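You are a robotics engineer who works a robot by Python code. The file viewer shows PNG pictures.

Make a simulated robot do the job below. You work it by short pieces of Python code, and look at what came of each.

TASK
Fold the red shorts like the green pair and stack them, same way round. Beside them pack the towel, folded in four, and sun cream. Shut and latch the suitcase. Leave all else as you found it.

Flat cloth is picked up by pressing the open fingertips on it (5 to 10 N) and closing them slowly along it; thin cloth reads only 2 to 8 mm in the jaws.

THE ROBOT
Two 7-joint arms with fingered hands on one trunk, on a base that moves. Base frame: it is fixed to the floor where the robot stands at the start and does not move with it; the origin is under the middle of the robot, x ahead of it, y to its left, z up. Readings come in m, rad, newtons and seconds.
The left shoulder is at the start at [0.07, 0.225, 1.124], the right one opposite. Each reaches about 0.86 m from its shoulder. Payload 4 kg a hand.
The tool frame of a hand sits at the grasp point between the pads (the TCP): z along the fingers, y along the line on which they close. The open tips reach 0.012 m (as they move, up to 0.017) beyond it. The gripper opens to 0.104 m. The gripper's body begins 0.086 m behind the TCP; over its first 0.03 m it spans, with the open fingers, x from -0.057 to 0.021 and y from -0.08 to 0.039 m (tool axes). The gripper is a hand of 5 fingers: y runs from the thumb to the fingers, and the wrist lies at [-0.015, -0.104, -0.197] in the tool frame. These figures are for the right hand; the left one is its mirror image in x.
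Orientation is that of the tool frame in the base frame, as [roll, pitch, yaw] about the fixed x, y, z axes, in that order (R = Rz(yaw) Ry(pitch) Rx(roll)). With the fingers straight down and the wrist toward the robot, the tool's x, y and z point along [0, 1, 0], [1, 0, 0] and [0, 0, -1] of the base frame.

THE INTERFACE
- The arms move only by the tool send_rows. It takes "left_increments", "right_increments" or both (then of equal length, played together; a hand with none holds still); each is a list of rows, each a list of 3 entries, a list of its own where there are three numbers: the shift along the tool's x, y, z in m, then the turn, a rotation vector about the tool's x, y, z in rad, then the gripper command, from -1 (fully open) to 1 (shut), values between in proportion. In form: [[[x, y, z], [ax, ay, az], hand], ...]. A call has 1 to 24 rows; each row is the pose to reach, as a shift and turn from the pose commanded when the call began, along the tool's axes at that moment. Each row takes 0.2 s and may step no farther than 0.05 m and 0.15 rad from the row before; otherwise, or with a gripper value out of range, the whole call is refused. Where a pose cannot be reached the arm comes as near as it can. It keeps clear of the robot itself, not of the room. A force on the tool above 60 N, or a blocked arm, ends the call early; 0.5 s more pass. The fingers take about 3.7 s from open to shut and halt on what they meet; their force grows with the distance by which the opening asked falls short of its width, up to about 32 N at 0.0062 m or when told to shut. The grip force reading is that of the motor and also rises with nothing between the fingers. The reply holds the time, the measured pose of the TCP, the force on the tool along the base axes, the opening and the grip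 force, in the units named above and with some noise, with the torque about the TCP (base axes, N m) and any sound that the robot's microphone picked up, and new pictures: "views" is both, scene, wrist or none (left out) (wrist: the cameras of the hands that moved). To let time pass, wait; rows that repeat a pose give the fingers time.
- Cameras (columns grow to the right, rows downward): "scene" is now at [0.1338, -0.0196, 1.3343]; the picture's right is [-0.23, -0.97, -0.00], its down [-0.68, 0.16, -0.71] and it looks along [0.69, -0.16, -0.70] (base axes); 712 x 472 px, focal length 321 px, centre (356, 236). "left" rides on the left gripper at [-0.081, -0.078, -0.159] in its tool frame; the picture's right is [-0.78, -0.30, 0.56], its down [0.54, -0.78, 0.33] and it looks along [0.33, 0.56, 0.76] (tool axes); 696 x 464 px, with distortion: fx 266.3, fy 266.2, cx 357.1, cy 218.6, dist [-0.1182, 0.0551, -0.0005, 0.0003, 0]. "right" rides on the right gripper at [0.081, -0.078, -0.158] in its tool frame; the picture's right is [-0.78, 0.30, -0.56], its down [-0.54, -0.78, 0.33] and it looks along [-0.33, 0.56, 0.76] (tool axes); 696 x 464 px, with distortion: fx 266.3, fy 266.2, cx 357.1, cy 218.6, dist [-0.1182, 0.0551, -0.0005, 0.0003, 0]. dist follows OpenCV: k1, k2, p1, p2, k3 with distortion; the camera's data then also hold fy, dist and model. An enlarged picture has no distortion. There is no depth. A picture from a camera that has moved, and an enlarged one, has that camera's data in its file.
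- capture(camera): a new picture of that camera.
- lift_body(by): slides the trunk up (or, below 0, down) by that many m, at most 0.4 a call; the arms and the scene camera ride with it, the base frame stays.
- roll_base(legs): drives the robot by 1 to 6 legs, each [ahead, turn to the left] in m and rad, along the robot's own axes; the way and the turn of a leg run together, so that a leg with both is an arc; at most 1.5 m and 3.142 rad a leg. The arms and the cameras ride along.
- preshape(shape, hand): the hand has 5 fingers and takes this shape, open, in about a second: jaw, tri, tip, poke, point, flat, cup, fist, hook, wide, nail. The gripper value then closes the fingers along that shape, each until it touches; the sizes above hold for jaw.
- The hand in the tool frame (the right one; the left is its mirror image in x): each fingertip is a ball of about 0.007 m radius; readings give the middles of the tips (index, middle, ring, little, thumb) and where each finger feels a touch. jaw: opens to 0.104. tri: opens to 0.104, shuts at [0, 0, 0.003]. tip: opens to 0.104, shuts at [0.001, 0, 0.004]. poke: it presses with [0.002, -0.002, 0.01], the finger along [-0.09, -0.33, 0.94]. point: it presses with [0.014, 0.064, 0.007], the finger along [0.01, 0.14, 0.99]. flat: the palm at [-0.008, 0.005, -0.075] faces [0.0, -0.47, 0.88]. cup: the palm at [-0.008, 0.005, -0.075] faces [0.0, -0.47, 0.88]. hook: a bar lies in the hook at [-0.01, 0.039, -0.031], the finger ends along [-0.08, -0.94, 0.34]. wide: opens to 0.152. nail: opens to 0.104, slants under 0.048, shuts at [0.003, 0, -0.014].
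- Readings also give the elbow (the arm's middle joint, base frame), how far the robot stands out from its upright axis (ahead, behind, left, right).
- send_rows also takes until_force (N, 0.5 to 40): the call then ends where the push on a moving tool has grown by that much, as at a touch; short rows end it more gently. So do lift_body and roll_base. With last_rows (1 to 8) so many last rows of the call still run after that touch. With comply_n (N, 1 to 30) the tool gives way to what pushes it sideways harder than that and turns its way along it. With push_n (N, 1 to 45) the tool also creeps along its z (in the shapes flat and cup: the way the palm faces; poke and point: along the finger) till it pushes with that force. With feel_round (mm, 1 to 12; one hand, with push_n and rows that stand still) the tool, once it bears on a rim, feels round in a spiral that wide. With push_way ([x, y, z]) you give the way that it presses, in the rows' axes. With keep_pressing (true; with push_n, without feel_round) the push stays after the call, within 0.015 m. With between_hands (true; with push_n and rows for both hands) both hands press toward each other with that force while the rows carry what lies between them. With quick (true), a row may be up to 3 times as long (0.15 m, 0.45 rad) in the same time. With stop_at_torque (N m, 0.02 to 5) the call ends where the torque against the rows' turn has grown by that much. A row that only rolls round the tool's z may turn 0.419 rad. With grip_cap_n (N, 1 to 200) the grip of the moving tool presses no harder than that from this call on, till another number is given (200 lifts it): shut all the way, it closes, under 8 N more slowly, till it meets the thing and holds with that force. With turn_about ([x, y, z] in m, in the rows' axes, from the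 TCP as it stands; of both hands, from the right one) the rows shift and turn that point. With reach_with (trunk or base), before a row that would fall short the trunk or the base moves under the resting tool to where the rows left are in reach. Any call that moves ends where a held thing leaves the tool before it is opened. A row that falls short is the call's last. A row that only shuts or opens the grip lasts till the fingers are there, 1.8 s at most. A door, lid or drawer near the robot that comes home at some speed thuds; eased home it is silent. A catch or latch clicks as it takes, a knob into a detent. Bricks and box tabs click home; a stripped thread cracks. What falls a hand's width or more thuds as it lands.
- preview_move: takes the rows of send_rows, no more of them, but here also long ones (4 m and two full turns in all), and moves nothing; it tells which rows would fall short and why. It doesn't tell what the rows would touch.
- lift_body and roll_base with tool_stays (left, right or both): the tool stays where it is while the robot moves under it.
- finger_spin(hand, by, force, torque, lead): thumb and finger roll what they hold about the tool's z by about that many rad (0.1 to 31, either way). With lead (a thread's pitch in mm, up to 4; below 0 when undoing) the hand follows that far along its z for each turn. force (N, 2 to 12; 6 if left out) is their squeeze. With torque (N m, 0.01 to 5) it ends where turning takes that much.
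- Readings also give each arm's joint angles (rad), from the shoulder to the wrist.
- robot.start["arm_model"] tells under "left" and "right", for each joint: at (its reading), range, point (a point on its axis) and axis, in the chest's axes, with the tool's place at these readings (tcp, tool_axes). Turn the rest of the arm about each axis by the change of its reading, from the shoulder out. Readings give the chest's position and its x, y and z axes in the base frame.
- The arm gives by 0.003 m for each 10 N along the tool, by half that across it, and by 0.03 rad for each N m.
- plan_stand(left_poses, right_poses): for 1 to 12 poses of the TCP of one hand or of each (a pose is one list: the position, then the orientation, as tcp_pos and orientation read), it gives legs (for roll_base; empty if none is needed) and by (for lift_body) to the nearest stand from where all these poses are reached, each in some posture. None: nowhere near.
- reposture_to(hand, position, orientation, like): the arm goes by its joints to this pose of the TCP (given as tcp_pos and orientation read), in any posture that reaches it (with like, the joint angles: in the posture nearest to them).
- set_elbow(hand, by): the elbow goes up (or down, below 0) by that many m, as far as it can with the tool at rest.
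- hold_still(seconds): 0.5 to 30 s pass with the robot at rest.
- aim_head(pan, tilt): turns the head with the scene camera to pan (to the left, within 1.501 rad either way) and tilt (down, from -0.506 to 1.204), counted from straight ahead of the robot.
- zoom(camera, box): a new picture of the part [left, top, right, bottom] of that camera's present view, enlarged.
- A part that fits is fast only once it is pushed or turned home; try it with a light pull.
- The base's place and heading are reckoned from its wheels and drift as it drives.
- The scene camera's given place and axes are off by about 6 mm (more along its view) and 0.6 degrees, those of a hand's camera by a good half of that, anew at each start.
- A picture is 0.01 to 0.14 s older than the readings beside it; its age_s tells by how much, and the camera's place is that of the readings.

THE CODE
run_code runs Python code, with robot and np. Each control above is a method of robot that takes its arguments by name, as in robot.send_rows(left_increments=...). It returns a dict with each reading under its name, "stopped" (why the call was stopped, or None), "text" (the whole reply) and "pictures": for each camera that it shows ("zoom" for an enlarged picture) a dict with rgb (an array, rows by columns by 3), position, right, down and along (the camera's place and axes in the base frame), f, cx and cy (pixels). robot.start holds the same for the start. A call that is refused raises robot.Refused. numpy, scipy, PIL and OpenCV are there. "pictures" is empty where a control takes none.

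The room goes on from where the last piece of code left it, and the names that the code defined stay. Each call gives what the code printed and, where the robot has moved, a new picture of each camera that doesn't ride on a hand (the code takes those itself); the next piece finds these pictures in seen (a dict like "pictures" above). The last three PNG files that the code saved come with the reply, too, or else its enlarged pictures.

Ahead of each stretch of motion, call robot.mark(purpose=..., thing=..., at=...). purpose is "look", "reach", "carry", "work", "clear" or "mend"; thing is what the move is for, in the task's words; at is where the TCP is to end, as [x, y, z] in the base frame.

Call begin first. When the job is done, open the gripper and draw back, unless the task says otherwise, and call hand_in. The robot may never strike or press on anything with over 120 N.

Request:
begin()

```text
The code runs in /workdir/runs/start0.
clock: 0.0
left_tcp_pos: [0.6164, 0.0786, 1.0661]
left_orientation: [3.141, 0.0, 1.571]
left_ft_force: [0.0, 0.0, 0.0]
left_ft_torque: [0.0, 0.0, 0.0]
left_gripper_width: 0.1035
left_grip_force: 0.0
left_shape: jaw
left_fingertips: [[-0.0061, 0.0583, 0.0035], [0.0109, 0.0591, 0.004], [0.0282, 0.0608, 0.0001], [0.0429, 0.0567, -0.0189], [0.0001, -0.0592, 0.0016]]
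left_joint angles: [1.63, 0.44, -1.222, 1.569, 1.045, -1.634, 1.018]
left_elbow: [0.376, 0.349, 1.149]
right_tcp_pos: [0.4284, -0.3389, 0.9982]
right_orientation: [-3.142, 0.0, 1.571]
right_ft_force: [0.0, 0.0, 0.0]
right_ft_torque: [0.0, 0.0, 0.0]
right_gripper_width: 0.1037
right_grip_force: 0.0
right_shape: jaw
right_fingertips: [[0.006, 0.0579, 0.0021], [-0.0106, 0.0592, 0.0045], [-0.0275, 0.0589, -0.0001], [-0.0425, 0.057, -0.019], [0.001, -0.0585, 0.0016]]
right_joint angles: [0.475, 1.45, -0.14, 2.318, -1.873, 1.426, -2.374]
right_elbow: [0.107, -0.552, 1.095]
trunk travel left (down, up): [-0.619, 0.321]
robot x, y, heading: [-0.0021, -0.0025, -0.002]
stands out: [0.69, 0.27, 0.42, 0.62]
chest position: [0.0002, -0.0001, 1.1238]
chest axes: [[1.0, 0.0, -0.0002], [0.0, 1.0, 0.0001], [0.0002, -0.0001, 1.0]]
head pan, tilt: [-0.229, 0.778]
at 0 s; pictures: scene
```

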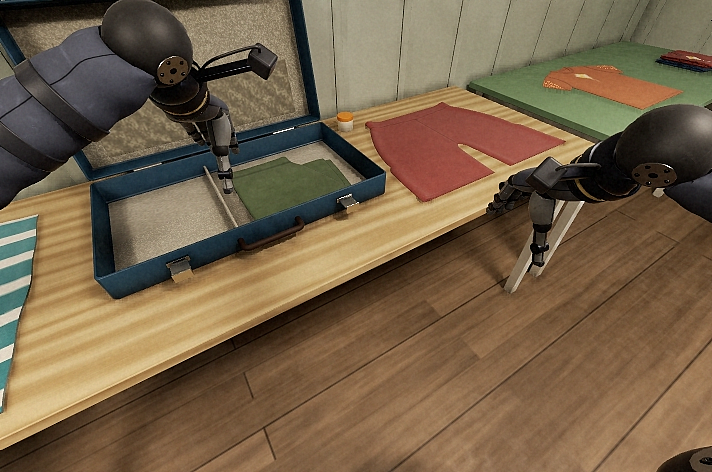

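```python
import numpy as np, cv2
from PIL import Image
print(robot.start.keys())
for k,v in robot.start.items():
    if k not in('pictures','text'): print(k,v)
p=robot.start['pictures']['scene']
print({k:v for k,v in p.items() if k!='rgb'})
r=robot.zoom(camera='scene',box=[170,100,400,260])
r=robot.zoom(camera='scene',box=[330,70,590,240])
r=robot.zoom(camera='scene',box=[470,20,712,160])
print(r['text'])
```

```text
dict_keys(['stopped', 'text', 'clock', 'left_tcp_pos', 'left_orientation', 'left_ft_force', 'left_ft_torque', 'left_gripper_width', 'left_grip_force', 'left_shape', 'left_fingertips', 'left_joint angles', 'left_elbow', 'right_tcp_pos', 'right_orientation', 'right_ft_force', 'right_ft_torque', 'right_gripper_width', 'right_grip_force', 'right_shape', 'right_fingertips', 'right_joint angles', 'right_elbow', 'trunk travel left (down, up)', 'robot x, y, heading', 'stands out', 'chest position', 'chest axes', 'head pan, tilt', 'pictures', 'arm_model'])
stopped None
clock 0.0
left_tcp_pos [0.6164, 0.0786, 1.0661]
left_orientation [3.141, 0.0, 1.571]
left_ft_force [0.0, 0.0, 0.0]
left_ft_torque [0.0, 0.0, 0.0]
left_gripper_width 0.1035
left_grip_force 0.0
left_shape jaw
left_fingertips [[-0.0061, 0.0583, 0.0035], [0.0109, 0.0591, 0.004], [0.0282, 0.0608, 0.0001], [0.0429, 0.0567, -0.0189], [0.0001, -0.0592, 0.0016]]
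left_joint angles [1.63, 0.44, -1.222, 1.569, 1.045, -1.634, 1.018]
left_elbow [0.376, 0.349, 1.149]
right_tcp_pos [0.4284, -0.3389, 0.9982]
right_orientation [-3.142, 0.0, 1.571]
right_ft_force [0.0, 0.0, 0.0]
right_ft_torque [0.0, 0.0, 0.0]
right_gripper_width 0.1037
right_grip_force 0.0
right_shape jaw
right_fingertips [[0.006, 0.0579, 0.0021], [-0.0106, 0.0592, 0.0045], [-0.0275, 0.0589, -0.0001], [-0.0425, 0.057, -0.019], [0.001, -0.0585, 0.0016]]
right_joint angles [0.475, 1.45, -0.14, 2.318, -1.873, 1.426, -2.374]
right_elbow [0.107, -0.552, 1.095]
trunk travel left (down, up) [-0.619, 0.321]
robot x, y, heading [-0.0021, -0.0025, -0.002]
stands out [0.69, 0.27, 0.42, 0.62]
chest position [0.0002, -0.0001, 1.1238]
chest axes [[1.0, 0.0, -0.0002], [0.0, 1.0, 0.0001], [0.0002, -0.0001, 1.0]]
head pan, tilt [-0.229, 0.778]
arm_model {'left': {'at': [1.63066, 0.44017, -1.22138, 1.56905, 1.04528, -1.63328, 1.0177], 'range': [[-1.15192, 2.96706], [-0.40143, 2.56563], [-2.56563, 2.56563], [0.03491, 2.51327], [-2.86234, 2.86234], [-2.00713, 2.00713], [-3.00197, 3.00197]], 'point': [[0.0698, 0.1551, 0.0001], [0.0698, 0.2251, 0.0001], [0.1592, 0.2673, 0.0054], [0.3754, 0.3487, 0.0253], [0.4312, 0.273, 0.0626], [0.5114, 0.094, 0.1397], [0.5446, 0.094, 0.0958]], 'axis': [[0.0, -1.0, 0.0001], [-0.06, 0.0001, 0.9982], [-0.9031, -0.426, -0.0542], [0.2019, -0.3098, -0.9291], [-0.3806, 0.8493, -0.3659], [-0.6794, -0.5252, -0.5124], [-0.6024, 0.0004, 0.7982]], 'slides': [False, False, False, False, False, False, False], 'tcp': [0.616, 0.0789, -0.0574], 'tool_axes': [[0.0003, 1.0, -0.0003], [1.0, -0.0003, 0.0007], [0.0007, -0.0003, -1.0]]}, 'right': {'at': [0.47403, 1.45089, -0.13945, 2.31832, -1.87291, 1.42628, -2.37435], 'range': [[-1.15192, 2.96706], [-0.40143, 2.56563], [-2.56563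, 2.56563], [0.03491, 2.51327], [-2.86234, 2.86234], [-2.00713, 2.00713], [-3.00197, 3.00197]], 'point': [[0.0698, -0.1549, 0.0001], [0.0698, -0.2249, 0.0001], [0.0752, -0.3232, -0.0104], [0.1067, -0.5522, -0.0284], [0.1853, -0.4983, 0.0057], [0.3235, -0.3535, 0.0718], [0.3566, -0.3535, 0.0279]], 'axis': [[0.0, -1.0, 0.0001], [-0.8897, -0.0001, -0.4566], [0.0546, -0.9928, -0.1063], [-0.3252, -0.1183, 0.9382], [0.6552, 0.6872, 0.3138], [-0.5542, 0.7195, -0.4186], [0.6025, -0.0003, -0.7981]], 'slides': [False, False, False, False, False, False, False], 'tcp': [0.4281, -0.3386, -0.1254], 'tool_axes': [[-0.0002, 1.0, -0.0005], [1.0, 0.0002, 0.0008], [0.0008, -0.0005, -1.0]]}}
{'position': array([ 0.1338, -0.0196,  1.3343]), 'right': array([-2.265e-01, -9.740e-01, -1.000e-04]), 'down': array([-0.6835,  0.159 , -0.7124]), 'along': array([ 0.6939, -0.1613, -0.7018]), 'f': 321.4, 'cx': 356.0, 'cy': 236.0, 'age_s': 0.024}
2.94 times; it has an f, cx and cy of its own
at 0 s; pictures: 002_zoom.png, 003_zoom.png, 004_zoom.png
```

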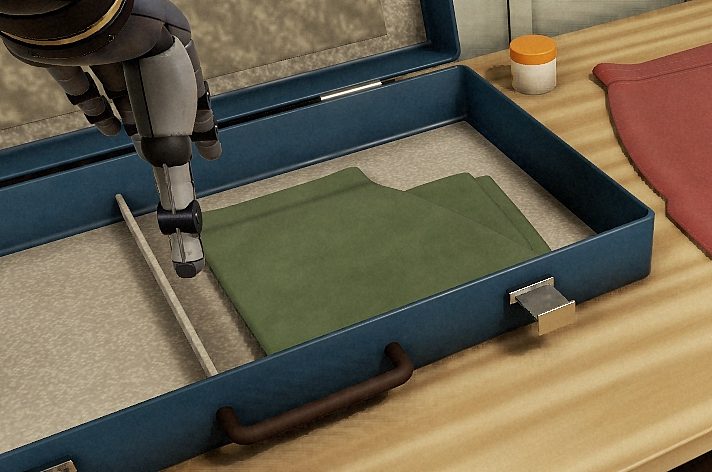

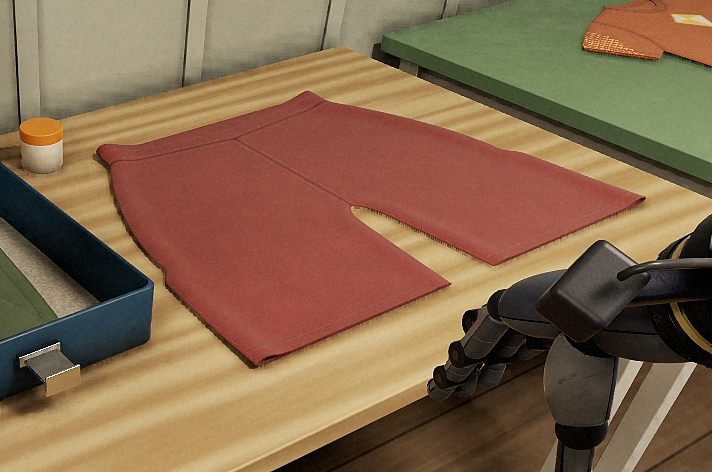

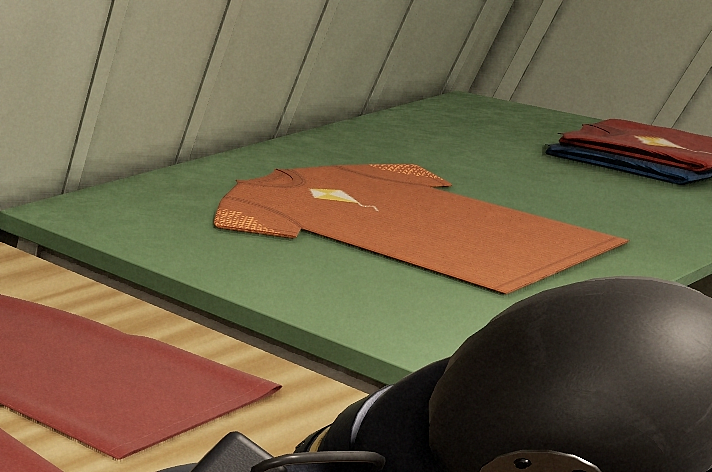

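```python
def sv(p,name): Image.fromarray(p['rgb']).save(name)
S0=robot.start['pictures']['scene']
L0=robot.capture(camera='left')['pictures']['left']
R0=robot.capture(camera='right')['pictures']['right']
sv(L0,'L0.png'); sv(R0,'R0.png'); 
print({k:v for k,v in L0.items() if k!='rgb'})
print({k:v for k,v in R0.items() if k!='rgb'})
robot.mark(purpose='look',thing='towel',at=[0.6164,0.0786,1.0661])
r=robot.aim_head(pan=0.6,tilt=0.75)
S1=r['pictures']['scene']
print(r['text'])
```

```text
{'position': array([ 0.5385, -0.0026,  1.2249]), 'right': array([-0.2963, -0.7756, -0.5574]), 'down': array([-0.7759,  0.5358, -0.333 ]), 'along': array([ 0.557 ,  0.3337, -0.7605]), 'f': 266.3, 'cx': 357.1, 'cy': 218.6, 'fy': 266.2, 'dist': array([-0.1182,  0.0551, -0.0005,  0.0003,  0.    ]), 'model': 'radial', 'age_s': 0.054}
{'position': array([ 0.3501, -0.2568,  1.1572]), 'right': array([ 0.2947, -0.7763,  0.5572]), 'down': array([-0.7767, -0.5344, -0.3337]), 'along': array([ 0.5567, -0.3345, -0.7604]), 'f': 266.3, 'cx': 357.1, 'cy': 218.6, 'fy': 266.2, 'dist': array([-0.1182,  0.0551, -0.0005,  0.0003,  0.    ]), 'model': 'radial', 'age_s': 0.043}
clock: 1.6
left_tcp_pos: [0.6164, 0.0787, 1.0662]
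left_orientation: [3.141, 0.0, 1.571]
left_ft_force: [0.0, 0.0, 0.0]
left_ft_torque: [0.0, -0.01, 0.0]
left_gripper_width: 0.1035
left_grip_force: 0.0
left_shape: jaw
left_fingertips: [[-0.0061, 0.0583, 0.0035], [0.0109, 0.0591, 0.004], [0.0282, 0.0608, 0.0001], [0.0429, 0.0567, -0.0189], [0.0001, -0.0592, 0.0016]]
left_joint angles: [1.63, 0.44, -1.222, 1.569, 1.045, -1.634, 1.018]
left_elbow: [0.376, 0.349, 1.149]
right_tcp_pos: [0.4284, -0.3389, 0.9982]
right_orientation: [-3.142, 0.0, 1.571]
right_ft_force: [0.0, 0.0, 0.0]
right_ft_torque: [0.01, 0.0, 0.01]
right_gripper_width: 0.1037
right_grip_force: 0.0
right_shape: jaw
right_fingertips: [[0.006, 0.0579, 0.0021], [-0.0106, 0.0592, 0.0045], [-0.0275, 0.0589, -0.0001], [-0.0425, 0.057, -0.019], [0.001, -0.0585, 0.0016]]
right_joint angles: [0.475, 1.45, -0.14, 2.318, -1.873, 1.426, -2.374]
right_elbow: [0.107, -0.552, 1.095]
trunk travel left (down, up): [-0.619, 0.321]
robot x, y, heading: [-0.0021, -0.0025, -0.002]
stands out: [0.69, 0.27, 0.42, 0.62]
chest position: [0.0002, -0.0001, 1.1238]
chest axes: [[1.0, 0.0, -0.0001], [0.0, 1.0, 0.0001], [0.0001, -0.0001, 1.0]]
head pan, tilt: [0.6, 0.75]
at 2 s; pictures: scene, L0.png, R0.png
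```

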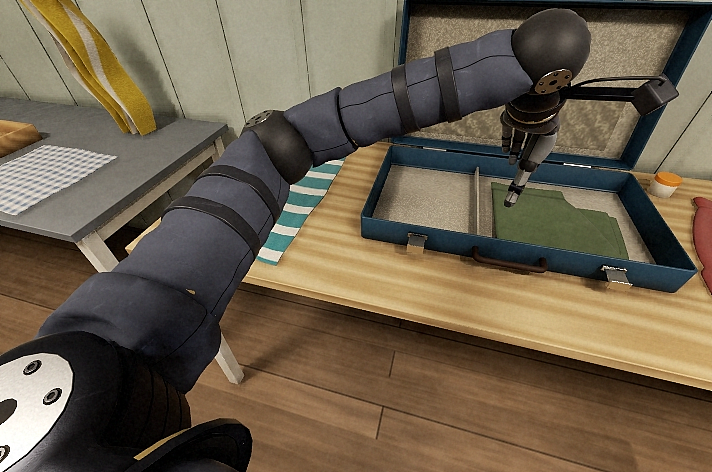

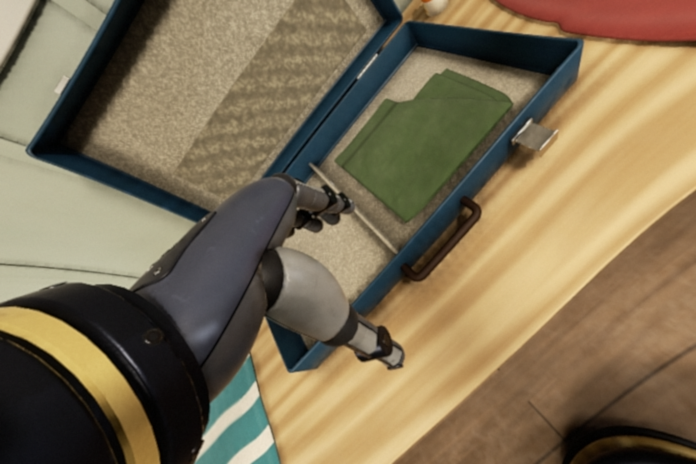

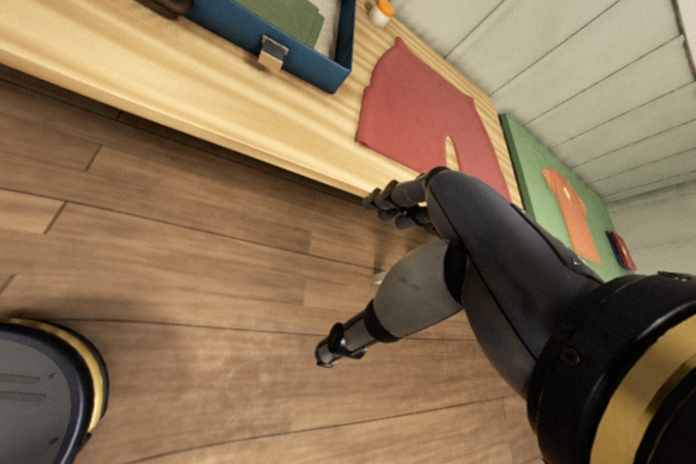

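```python
def ray(p,u,v):
    if 'dist' in p and p.get('dist') is not None and np.any(p['dist']):
        K=np.array([[p['f'],0,p['cx']],[0,p.get('fy',p['f']),p['cy']],[0,0,1.]])
        x,y=cv2.undistortPointsIter(np.array([[[u,v]]],float),K,np.array(p['dist']),None,None,(3,100,1e-9))[0,0]
    else:
        x=(u-p['cx'])/p['f']; y=(v-p['cy'])/p['f']
    d=np.array(p['along'])+x*np.array(p['right'])+y*np.array(p['down'])
    return np.array(p['position']),d/np.linalg.norm(d)
def onz(p,u,v,z):
    o,d=ray(p,u,v); return o+d*(z-o[2])/d[2]
def tri(*obs):
    A=np.zeros((3,3));b=np.zeros(3);rs=[ray(*o) for o in obs]
    for o,d in rs:
        M=np.eye(3)-np.outer(d,d);A+=M;b+=M@o
    X=np.linalg.solve(A,b)
    return X,[float(np.linalg.norm(np.cross(X-o,d))) for o,d in rs]
def proj(p,X):
    X=np.atleast_2d(np.array(X,float))-p['position']
    z=X@p['along']; x=X@p['right']/z; y=X@p['down']/z
    if 'dist' in p and p.get('dist') is not None:
        k1,k2,p1,p2,k3=p['dist']; r2=x*x+y*y; f=1+k1*r2+k2*r2*r2+k3*r2**3
        x,y=x*f+2*p1*x*y+p2*(r2+2*x*x), y*f+p1*(r2+2*y*y)+2*p2*x*y
    return np.stack([p['f']*x+p['cx'],p.get('fy',p['f'])*y+p['cy']],-1), z
np.set_printoptions(precision=4,suppress=True,linewidth=150)
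ZL=robot.zoom(camera='left',box=[300,40,570,240])['pictures']['zoom']
ZS=robot.zoom(camera='scene',box=[460,150,700,310])['pictures']['zoom']
ZS2=robot.zoom(camera='scene',box=[340,130,580,290])['pictures']['zoom']
print({k:v for k,v in S1.items() if k!='rgb'})
```

```text
{'position': array([0.1221, 0.0491, 1.3367]), 'right': array([ 0.565 , -0.8251, -0.0002]), 'down': array([-0.5627, -0.3852, -0.7314]), 'along': array([ 0.6034,  0.4134, -0.6819]), 'f': 321.4, 'cx': 356.0, 'cy': 236.0, 'age_s': 0.041}
at 2 s; pictures: 009_zoom.png, 010_zoom.png, 011_zoom.png
```

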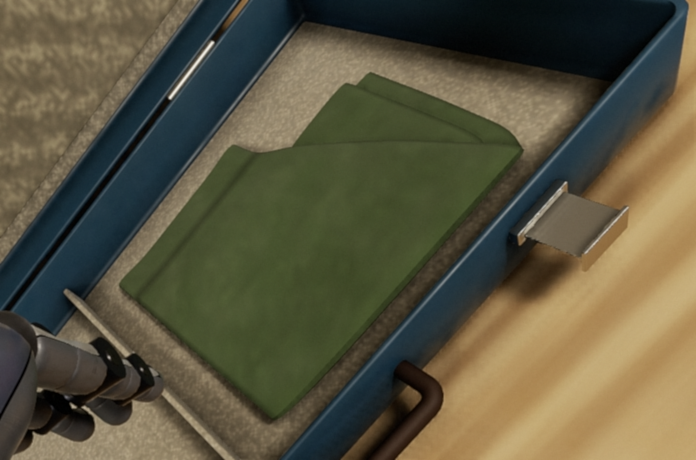

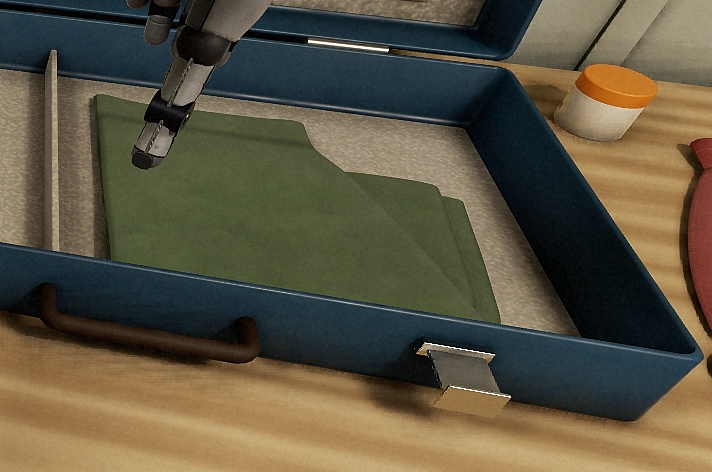

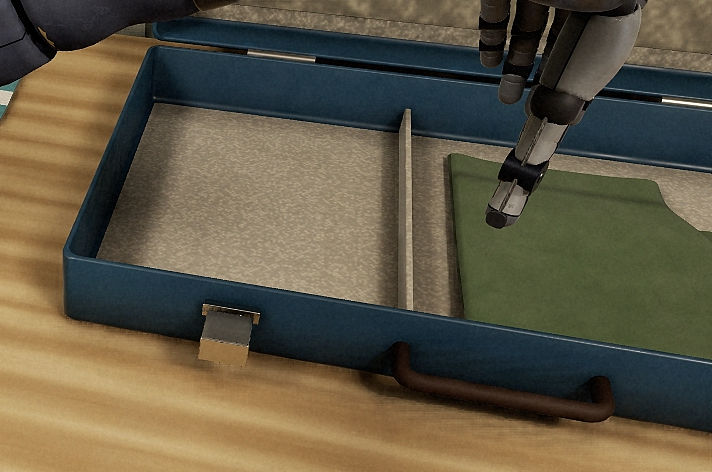

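```python
def crop(p,box,s,name):
    im=Image.fromarray(p['rgb']).crop(box); im=im.resize((im.width*s,im.height*s),Image.BICUBIC); im.save(name)
print('case FR top',tri((S0,385.5,172.5),(S1,697,270),(L0,582,41),(R0,351,69)))
print('case FL top',tri((S0,95,277),(S1,361,215),(L0,289,371)))
print('jar top',tri((S0,345,116),(S1,668,179),(R0,386,7)))
print('shorts hem left corner',tri((S0,423,202),(R0,356,141)))
print('shorts waist left',tri((S0,365,125),(R0,398,37),(S1,694,198)))
print('shorts waist right',tri((S0,443,103),(R0,471,97)))
print('crotch',tri((S0,459,144),(R0,447,135)))
print('green far left',tri((ZS,95,97),(ZL,121,288)))
print('green waist right',tri((ZS,302,122),(ZL,233,146)))
print('green hem right',tri((ZS,461,199),(ZL,371,73)))
crop(R0,(230,0,530,210),3,'a.png')
crop(L0,(230,0,630,400),2,'b.png')
```

```text
case FR top (array([ 0.8266, -0.2595,  0.8691]), [0.012955775700513837, 0.0011468341894519318, 0.0030278919195239635, 0.010503935796945259])
case FL top (array([0.6129, 0.3743, 0.8595]), [0.004364464389034401, 0.00399141970014279, 0.00790184564721848])
jar top (array([ 1.2148, -0.2329,  0.8551]), [0.012200906326767558, 0.0032881771916925683, 0.01373592535560319])
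shorts hem left corner (array([ 0.757 , -0.3478,  0.8019]), [0.007981205383313615, 0.007981205383313837])
shorts waist left (array([ 1.2114, -0.3067,  0.821 ]), [0.017227241437621145, 0.016364020320778227, 0.003824306786170299])
shorts waist right (array([ 1.1901, -0.5906,  0.8704]), [0.007443127267466078, 0.007443127267465928])
crotch (array([ 0.9305, -0.5288,  0.8558]), [0.007571098215852191, 0.007571098215852365])
green far left (array([1.0237, 0.1778, 0.8006]), [0.006267328160271747, 0.006267328160271773])
green waist right (array([ 1.11  , -0.0057,  0.7883]), [0.0032921013713618943, 0.0032921013713619034])
green hem right (array([ 1.0603, -0.149 ,  0.7871]), [0.0002707487434763359, 0.0002707487434762631])
at 2 s; pictures: a.png, b.png
```

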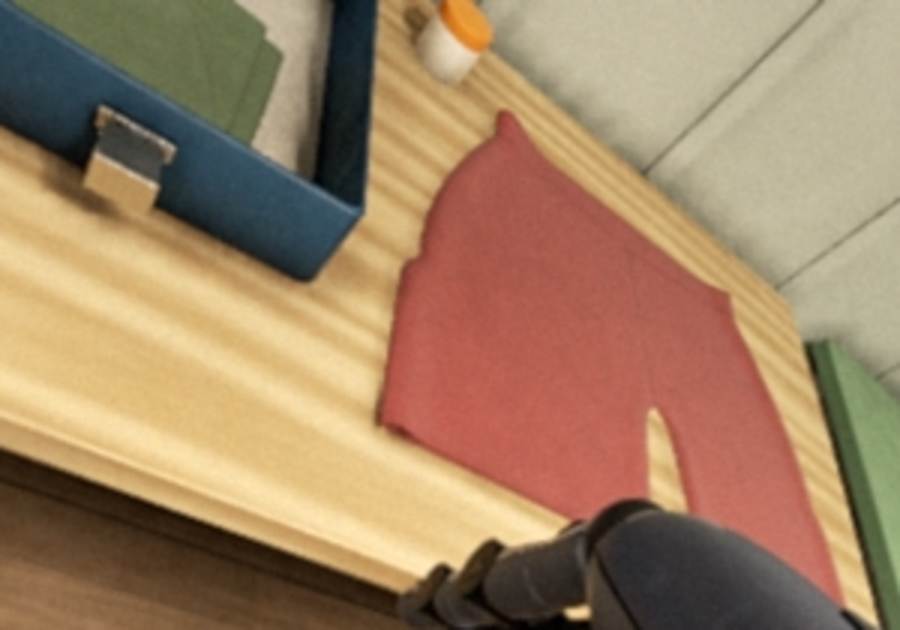

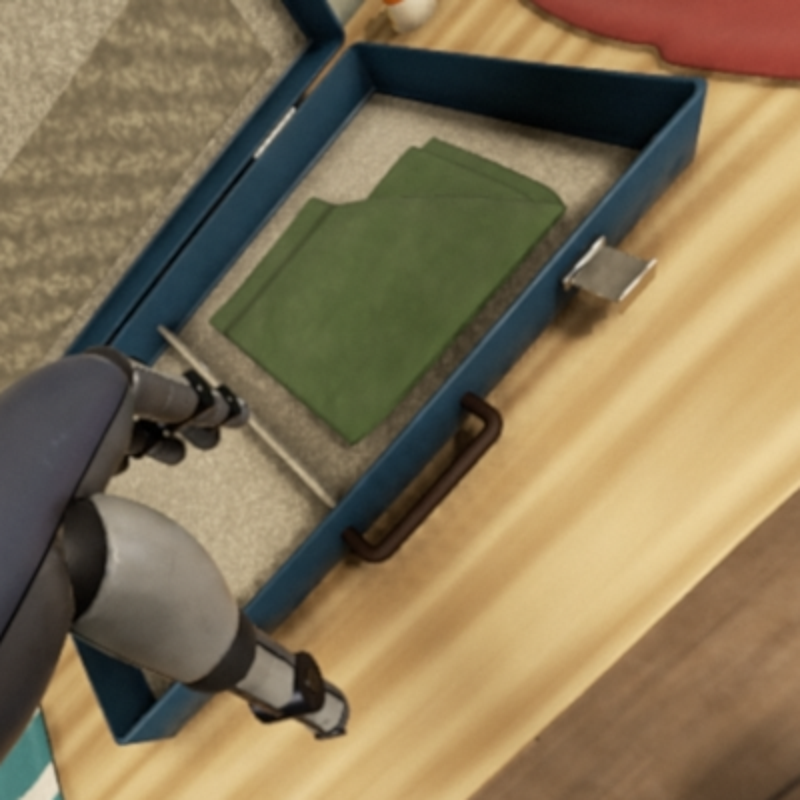

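```python
def topview(p,z,x0,x1,y0,y1,res=0.002,ang=0.0,org=(0,0),grid=0.1,name=None):
    # image: up = +X', left = +Y' (frame rotated by ang around org)
    xs=np.arange(x1,x0,-res); ys=np.arange(y1,y0,-res)
    YY,XX=np.meshgrid(ys,xs)
    c,s=np.cos(ang),np.sin(ang)
    P=np.stack([org[0]+c*XX-s*YY,org[1]+s*XX+c*YY,np.full_like(XX,z)],-1).reshape(-1,3)
    uv,d=proj(p,P)
    Q=P-p['position']; rr=np.hypot(Q@p['right'],Q@p['down'])/np.maximum(d,1e-6)
    uv[(d<=0.01)|(rr>1.9)]=-10
    m=uv.reshape(XX.shape+(2,)).astype(np.float32)
    im=cv2.remap(p['rgb'],m[...,0],m[...,1],cv2.INTER_CUBIC)
    if grid:
        ov=im.copy()
        for g in np.arange(np.ceil(x0/grid)*grid,x1+1e-9,grid):
            r_=int(round((x1-g)/res)); cv2.line(ov,(0,r_),(im.shape[1],r_),(255,255,255),1)
        for g in np.arange(np.ceil(y0/grid)*grid,y1+1e-9,grid):
            c_=int(round((y1-g)/res)); cv2.line(ov,(c_,0),(c_,im.shape[0]),(255,255,255),1)
        im=cv2.addWeighted(im,0.7,ov,0.3,0)
        for g in np.arange(np.ceil(x0/grid)*grid,x1+1e-9,grid):
            r_=int(round((x1-g)/res)); cv2.putText(im,'%.2f'%g,(0,r_-2),0,0.38,(0,255,255),1)
        for g in np.arange(np.ceil(y0/grid)*grid,y1+1e-9,grid):
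            c_=int(round((y1-g)/res)); cv2.putText(im,'%.2f'%g,(c_+2,10),0,0.38,(255,255,0),1)
    if name: Image.fromarray(im).save(name)
    return im
topview(S0,0.79,0.2,1.6,-1.2,0.8,name='a.png');topview(S1,0.79,0.0,1.4,-0.5,1.5,name='b.png');topview(L0,0.79,0.4,1.4,-0.6,0.6,res=0.0015,name='c.png');
```

```text
at 2 s; pictures: a.png, b.png, c.png
```

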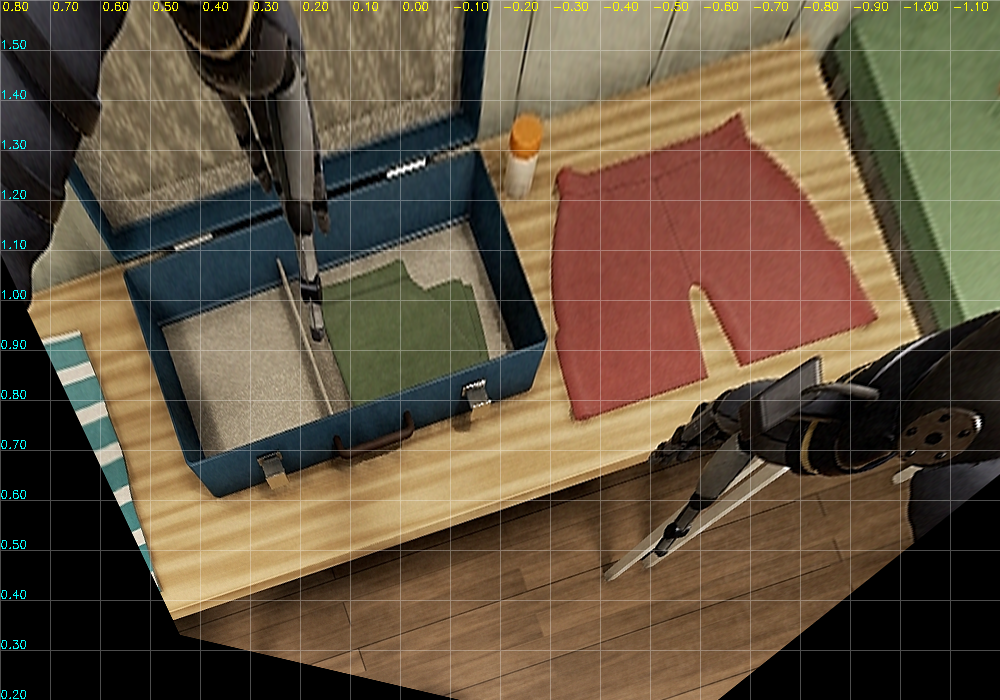

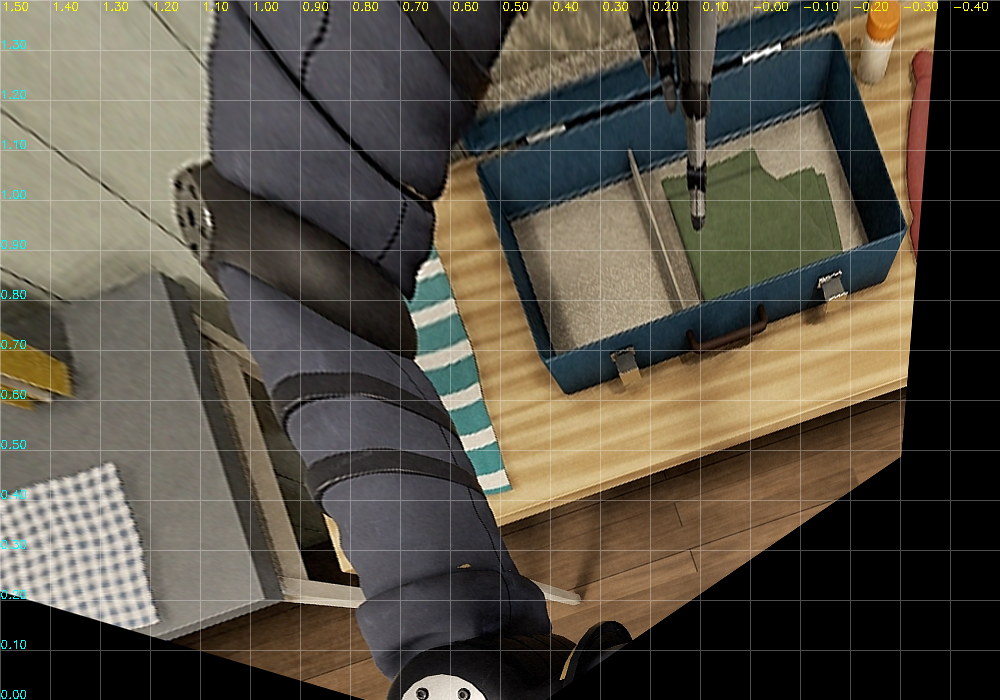

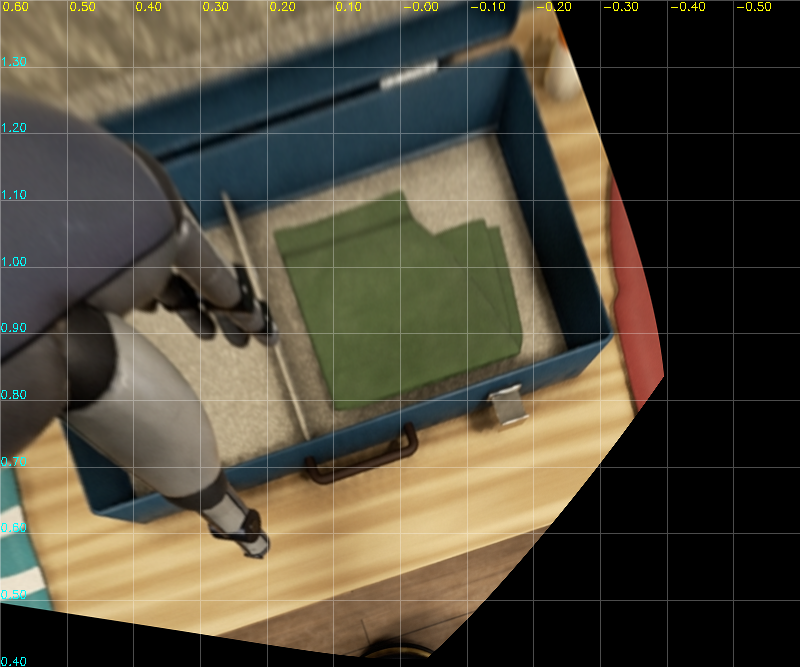

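```python
Za=robot.zoom(camera='right',box=[0,260,300,460])['pictures']['zoom']
Zb=robot.zoom(camera='left',box=[480,320,696,464])['pictures']['zoom']
for z in (0.0,0.1,0.2,0.3,0.4):
    print(z,[onz(R0,*q,z)[:2] for q in [(0,320),(60,328),(100,352),(108,385),(100,420),(80,455)]],[onz(L0,*q,z)[:2] for q in [(565,445),(590,428),(640,426),(690,434)]])
print('leg foot',onz(S0,508,292,0),onz(S0,535,277,0),onz(S1,238,382,0))
```

```text
0.0 [array([0.2472, 0.1056]), array([0.2561, 0.0002]), array([ 0.2267, -0.1204]), array([ 0.1603, -0.1953]), array([ 0.0892, -0.2369]), array([ 0.0269, -0.2526])] [array([0.2277, 0.1393]), array([0.2539, 0.0477]), array([ 0.2457, -0.0659]), array([ 0.2281, -0.1436])]
0.1 [array([0.2561, 0.0743]), array([ 0.2642, -0.022 ]), array([ 0.2374, -0.1322]), array([ 0.1767, -0.2006]), array([ 0.1117, -0.2387]), array([ 0.0548, -0.253 ])] [array([0.253 , 0.1277]), array([0.2771, 0.0436]), array([ 0.2696, -0.0607]), array([ 0.2534, -0.1321])]
0.2 [array([0.265 , 0.0429]), array([ 0.2723, -0.0442]), array([ 0.2481, -0.144 ]), array([ 0.1931, -0.2059]), array([ 0.1343, -0.2404]), array([ 0.0827, -0.2533])] [array([0.2784, 0.1161]), array([0.3003, 0.0395]), array([ 0.2935, -0.0555]), array([ 0.2787, -0.1206])]
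0.3 [array([0.2739, 0.0116]), array([ 0.2805, -0.0664]), array([ 0.2587, -0.1558]), array([ 0.2095, -0.2113]), array([ 0.1568, -0.2421]), array([ 0.1107, -0.2537])] [array([0.3038, 0.1045]), array([0.3236, 0.0354]), array([ 0.3174, -0.0504]), array([ 0.3041, -0.1091])]
0.4 [array([ 0.2828, -0.0197]), array([ 0.2886, -0.0886]), array([ 0.2694, -0.1675]), array([ 0.2259, -0.2166]), array([ 0.1794, -0.2438]), array([ 0.1386, -0.254 ])] [array([0.3292, 0.093 ]), array([0.3468, 0.0313]), array([ 0.3413, -0.0452]), array([ 0.3294, -0.0976])]
leg foot [ 0.8893 -0.9795  0.    ] [ 0.9427 -1.17    0.    ] [0.3071 0.7627 0.    ]
at 2 s; pictures: 012_zoom.png, 013_zoom.png
```

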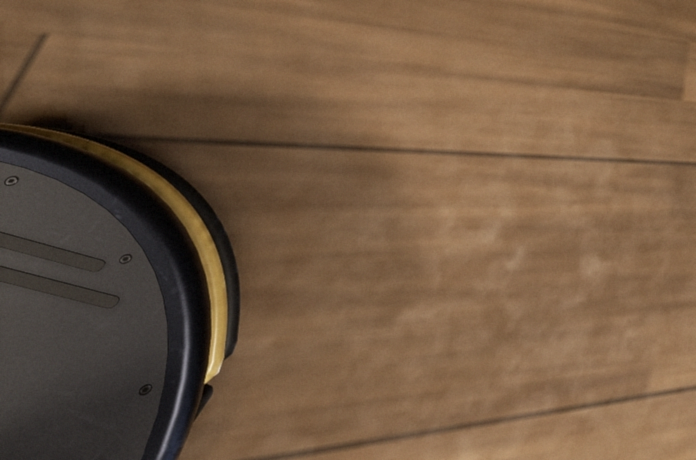

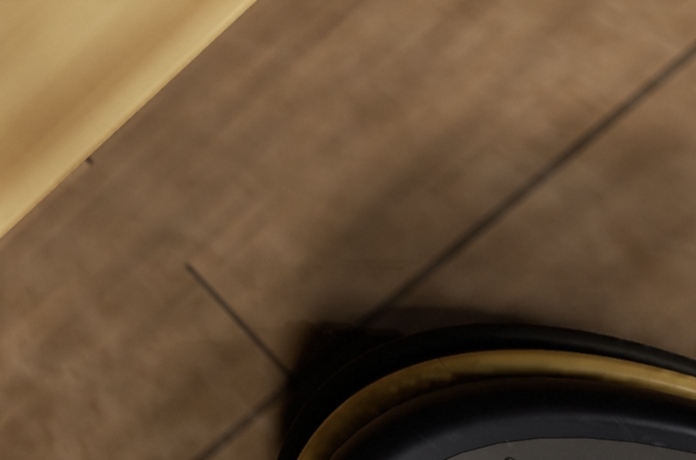

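```python
from scipy.spatial.transform import Rotation as Ro
from scipy.optimize import least_squares
AM=robot.start['arm_model']
def rotm(a,t):
    a=np.array(a,float);a/=np.linalg.norm(a);K=np.array([[0,-a[2],a[1]],[a[2],0,-a[0]],[-a[1],a[0],0]])
    return np.eye(3)+np.sin(t)*K+(1-np.cos(t))*K@K
def fk(h,q,full=False):
    m=AM[h];R=np.eye(3);t=np.zeros(3);pts=[];axs=[]
    for i in range(7):
        p=np.array(m['point'][i]);a=np.array(m['axis'][i])
        pts.append(R@p+t);axs.append(R@a)
        Ri=rotm(a,q[i]-m['at'][i]);t=R@(p-Ri@p)+t;R=R@Ri
    P=R@np.array(m['tcp'])+t;Rt=R@np.array(m['tool_axes']).T
    return (P,Rt,np.array(pts),np.array(axs)) if full else (P,Rt)
for h in('left','right'):
    P,Rt,pts,axs=fk(h,robot.start[h+'_joint angles'],True);print(P,Rt,np.linalg.norm(np.diff(pts,axis=0),axis=1),Rt.T@(pts[5]-P),Rt.T@(pts[6]-P),Rt.T@axs[6])
    P,Rt,pts,axs=fk(h,[0]*7,True);print(pts,axs,P,Rt)
robot.mark(purpose='look',thing='red shorts and the room before the table',at=[0.4284,-0.3389,0.9982])
r=robot.aim_head(pan=-0.3,tilt=1.2)
S2=r['pictures']['scene'];print({k:v for k,v in S2.items() if k!='rgb'})
```

```text
[ 0.6159  0.079  -0.058 ] [[-0.0003  1.     -0.0004]
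 [ 1.      0.0003  0.0007]
 [ 0.0007 -0.0004 -1.    ]] [0.07   0.099  0.2319 0.1012 0.2108 0.055 ] [ 0.015  -0.1045 -0.1972] [ 0.015  -0.0713 -0.1533] [-0.     -0.6018 -0.7986]
[[ 0.0698  0.1551  0.0001]
 [ 0.0698  0.2251  0.0001]
 [ 0.0698  0.2251 -0.0989]
 [ 0.0898  0.2251 -0.3299]
 [ 0.0698  0.225  -0.4291]
 [ 0.0699  0.225  -0.6398]
 [ 0.0699  0.225  -0.6949]] [[ 0.     -1.      0.0001]
 [ 1.      0.      0.0002]
 [-0.0001  0.0002  1.    ]
 [-0.     -1.      0.0002]
 [-0.0001  0.0002  1.    ]
 [ 0.     -1.      0.0002]
 [-0.0001  0.0002  1.    ]] [ 0.0346  0.21   -0.8602] [[-0.0001  0.7987 -0.6017]
 [ 1.     -0.     -0.0002]
 [-0.0002 -0.6017 -0.7987]]
[ 0.4283 -0.3384 -0.1253] [[-0.0002  1.      0.0014]
 [ 1.      0.0002  0.0007]
 [ 0.0007  0.0014 -1.    ]] [0.07   0.099  0.2319 0.1012 0.2108 0.055 ] [-0.015  -0.1044 -0.1973] [-0.015  -0.0714 -0.1533] [-0.      0.6019  0.7986]
[[ 0.0698 -0.1549  0.0001]
 [ 0.0698 -0.2249  0.0001]
 [ 0.0698 -0.2249 -0.0989]
 [ 0.0898 -0.2249 -0.3299]
 [ 0.0699 -0.225  -0.4291]
 [ 0.07   -0.225  -0.6399]
 [ 0.07   -0.225  -0.6949]] [[ 0.     -1.      0.0001]
 [-1.     -0.0001 -0.0001]
 [ 0.0001 -0.0001 -1.    ]
 [ 0.0001 -1.      0.0002]
 [ 0.0001 -0.0002 -1.    ]
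 [ 0.0002 -1.      0.0002]
 [ 0.     -0.0002 -1.    ]] [ 0.0347 -0.2101 -0.8603] [[-0.0001  0.7986 -0.6019]
 [ 1.      0.     -0.0002]
 [-0.0002 -0.6019 -0.7986]]
{'position': array([ 0.1055, -0.0172,  1.3034]), 'right': array([-0.2944, -0.9557, -0.0001]), 'down': array([-0.8913,  0.2746, -0.3609]), 'along': array([ 0.3449, -0.1062, -0.9326]), 'f': 321.4, 'cx': 356.0, 'cy': 236.0, 'age_s': 0.041}
at 3 s; pictures: scene
```

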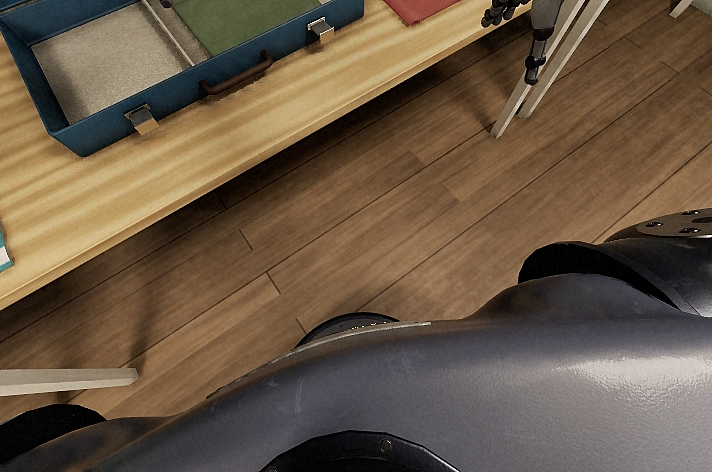

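```python
def gray(p): return cv2.cvtColor(p['rgb'],cv2.COLOR_RGB2GRAY)
def warp_to(pa,pb,z):
    # picture pb resampled into pa's view via plane z
    H,W=pa['rgb'].shape[:2];U,V=np.meshgrid(np.arange(W),np.arange(H))
    d=pa['along']+((U-pa['cx'])/pa['f'])[...,None]*pa['right']+((V-pa['cy'])/pa['f'])[...,None]*pa['down']
    t=(z-pa['position'][2])/np.minimum(d[...,2],-0.05)
    P=pa['position']+d*t[...,None]
    uv,dd=proj(pb,P.reshape(-1,3));uv[dd<0.01]=-10
    m=uv.reshape(H,W,2).astype(np.float32)
    return cv2.remap(pb['rgb'],m[...,0],m[...,1],cv2.INTER_CUBIC),m
def match(pa,pb,z=0.8,n=400):
    w,m=warp_to(pa,pb,z);ga=gray(pa);gb=cv2.cvtColor(w,cv2.COLOR_RGB2GRAY)
    H,W=pb['rgb'].shape[:2]
    ok=((m[...,0]>10)&(m[...,0]<W-10)&(m[...,1]>10)&(m[...,1]<H-10)).astype(np.uint8);ok=cv2.erode(ok,np.ones((15,15)))
    c=cv2.goodFeaturesToTrack(cv2.GaussianBlur(ga,(3,3),0),n,0.03,8,mask=ok,blockSize=5)
    c2,st,er=cv2.calcOpticalFlowPyrLK(ga,gb,c,None,winSize=(15,15),maxLevel=2)
    c3,st2,_=cv2.calcOpticalFlowPyrLK(gb,ga,c2,None,winSize=(15,15),maxLevel=2)
    g=(st[:,0]==1)&(np.linalg.norm(c3-c,axis=2)[:,0]<0.3)&(er[:,0]<12)
    a=c[g,0];b=c2[g,0]
    bb=np.stack([cv2.remap(m[...,k],b[None,:,0],b[None,:,1],cv2.INTER_LINEAR)[0] for k in(0,1)],-1)
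    return a,bb,b-a
M01=match(S0,S1);M02=match(S0,S2);M21=match(S2,S1)
ims=[]
for M,p in((M01,S0),(M02,S0),(M21,S2)):
    im=p['rgb'].copy()
    for a,d in zip(M[0],M[2]): cv2.line(im,tuple(int(x) for x in a),tuple(int(x) for x in a+3*d),(0,255,0),1);cv2.circle(im,tuple(int(x) for x in a),2,(255,0,0))
    ims.append(im);print(len(M[0]))
Image.fromarray(np.vstack(ims)).save('a.png')
def tipw(r,h,i):
    R=Ro.from_euler('xyz',r[h+'_orientation']).as_matrix();return np.array(r[h+'_tcp_pos'])+R@np.array(r[h+'_fingertips'][i])
out=[]
for p,h in((S0,'left'),(S1,'left'),(ZS,'left'),(S0,'right'),(S2,'right'),(L0,'left'),(R0,'right')):
    uv=proj(p,[tipw(robot.start,h,i) for i in range(5)])[0];c=uv[4];s=4
    box=[int(c[0])-40,int(c[1])-50,int(c[0])+40,int(c[1])+30]
    im=np.array(Image.fromarray(p['rgb']).crop(box).resize((320,320),Image.BICUBIC))
    for q in uv: cv2.circle(im,(int((q[0]-box[0])*s),int((q[1]-box[1])*s)),3,(0,255,0))
    out.append(im);print(c,box)
out.append(out[0]*0)
Image.fromarray(np.vstack([np.hstack(out[:4]),np.hstack(out[4:])])).save('b.png')
```

```text
42
28
17
[224.2212 179.9227] [184, 129, 264, 209]
[510.6052 196.1288] [470, 146, 550, 226]
[151.2228 136.0962] [111, 86, 191, 166]
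[538.3774 256.3337] [498, 206, 578, 286]
[534.667  69.599] [494, 19, 574, 99]
[390.8741 352.0839] [350, 302, 430, 382]
[323.7335 350.0974] [283, 300, 363, 380]
at 3 s; pictures: a.png, b.png
```

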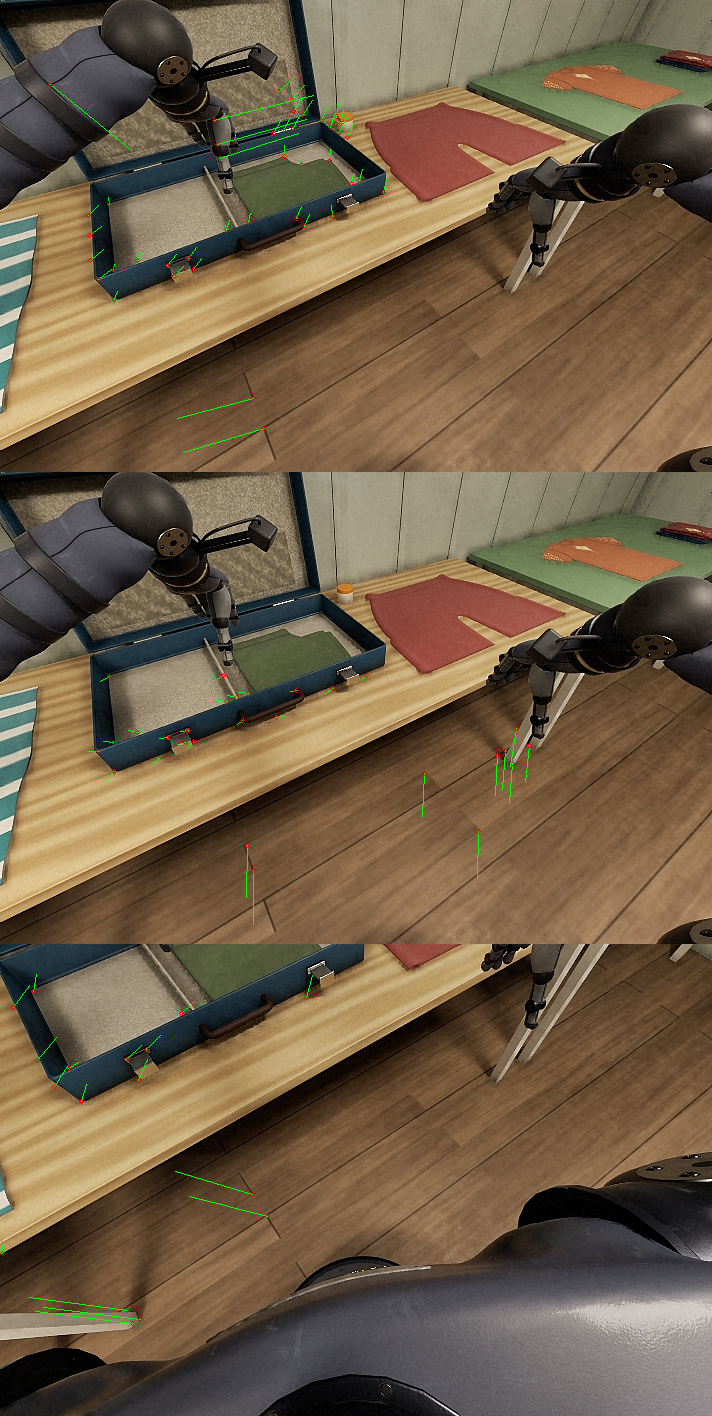

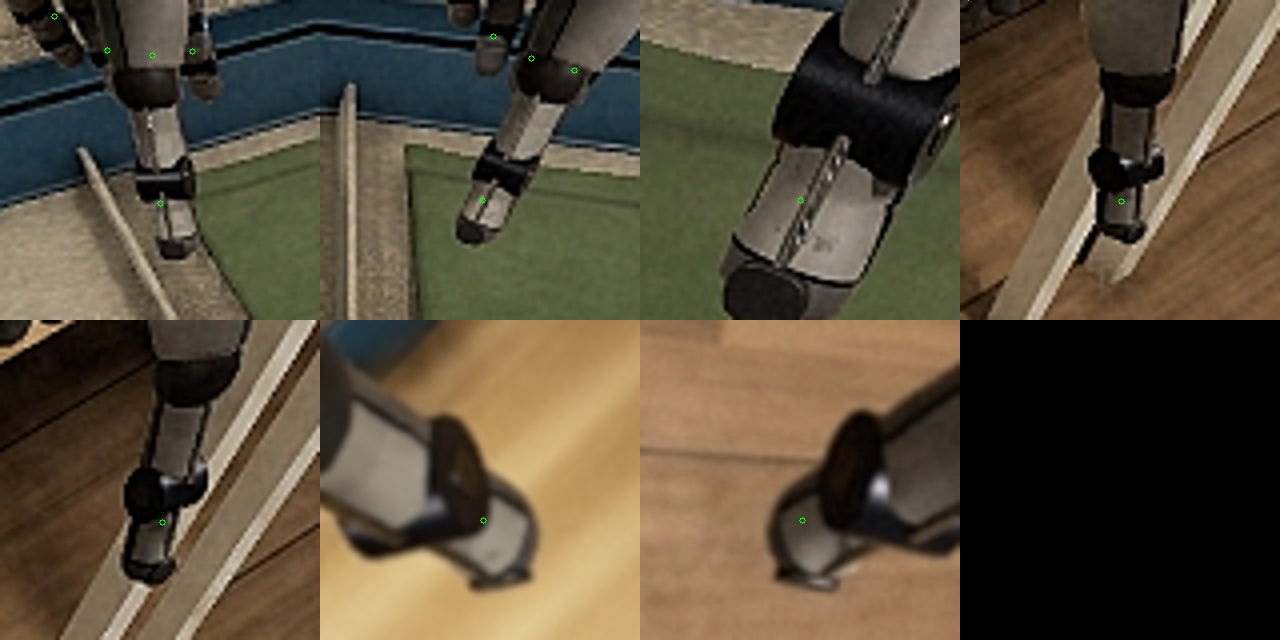

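```python
print({k:v for k,v in ZS.items() if k!='rgb'});print({k:v for k,v in ZL.items() if k!='rgb'})
ZR=robot.zoom(camera='right',box=[220,0,450,153])['pictures']['zoom']
ZL2=robot.zoom(camera='left',box=[270,170,600,390])['pictures']['zoom']
Z2=robot.zoom(camera='scene',box=[180,0,440,172])['pictures']['zoom']
```

```text
{'position': array([0.1221, 0.0491, 1.3367]), 'right': array([ 0.565 , -0.8251, -0.0002]), 'down': array([-0.5627, -0.3852, -0.7314]), 'along': array([ 0.6034,  0.4134, -0.6819]), 'f': 948.0, 'cx': -304.8, 'cy': 253.7, 'age_s': 0.041}
{'position': array([ 0.5385, -0.0026,  1.2249]), 'right': array([-0.2963, -0.7756, -0.5574]), 'down': array([-0.7759,  0.5357, -0.3331]), 'along': array([ 0.557 ,  0.3337, -0.7605]), 'f': 575.2, 'cx': 168.1, 'cy': 410.4, 'age_s': 0.038}
at 3 s; pictures: 016_zoom.png, 017_zoom.png, 018_zoom.png
```

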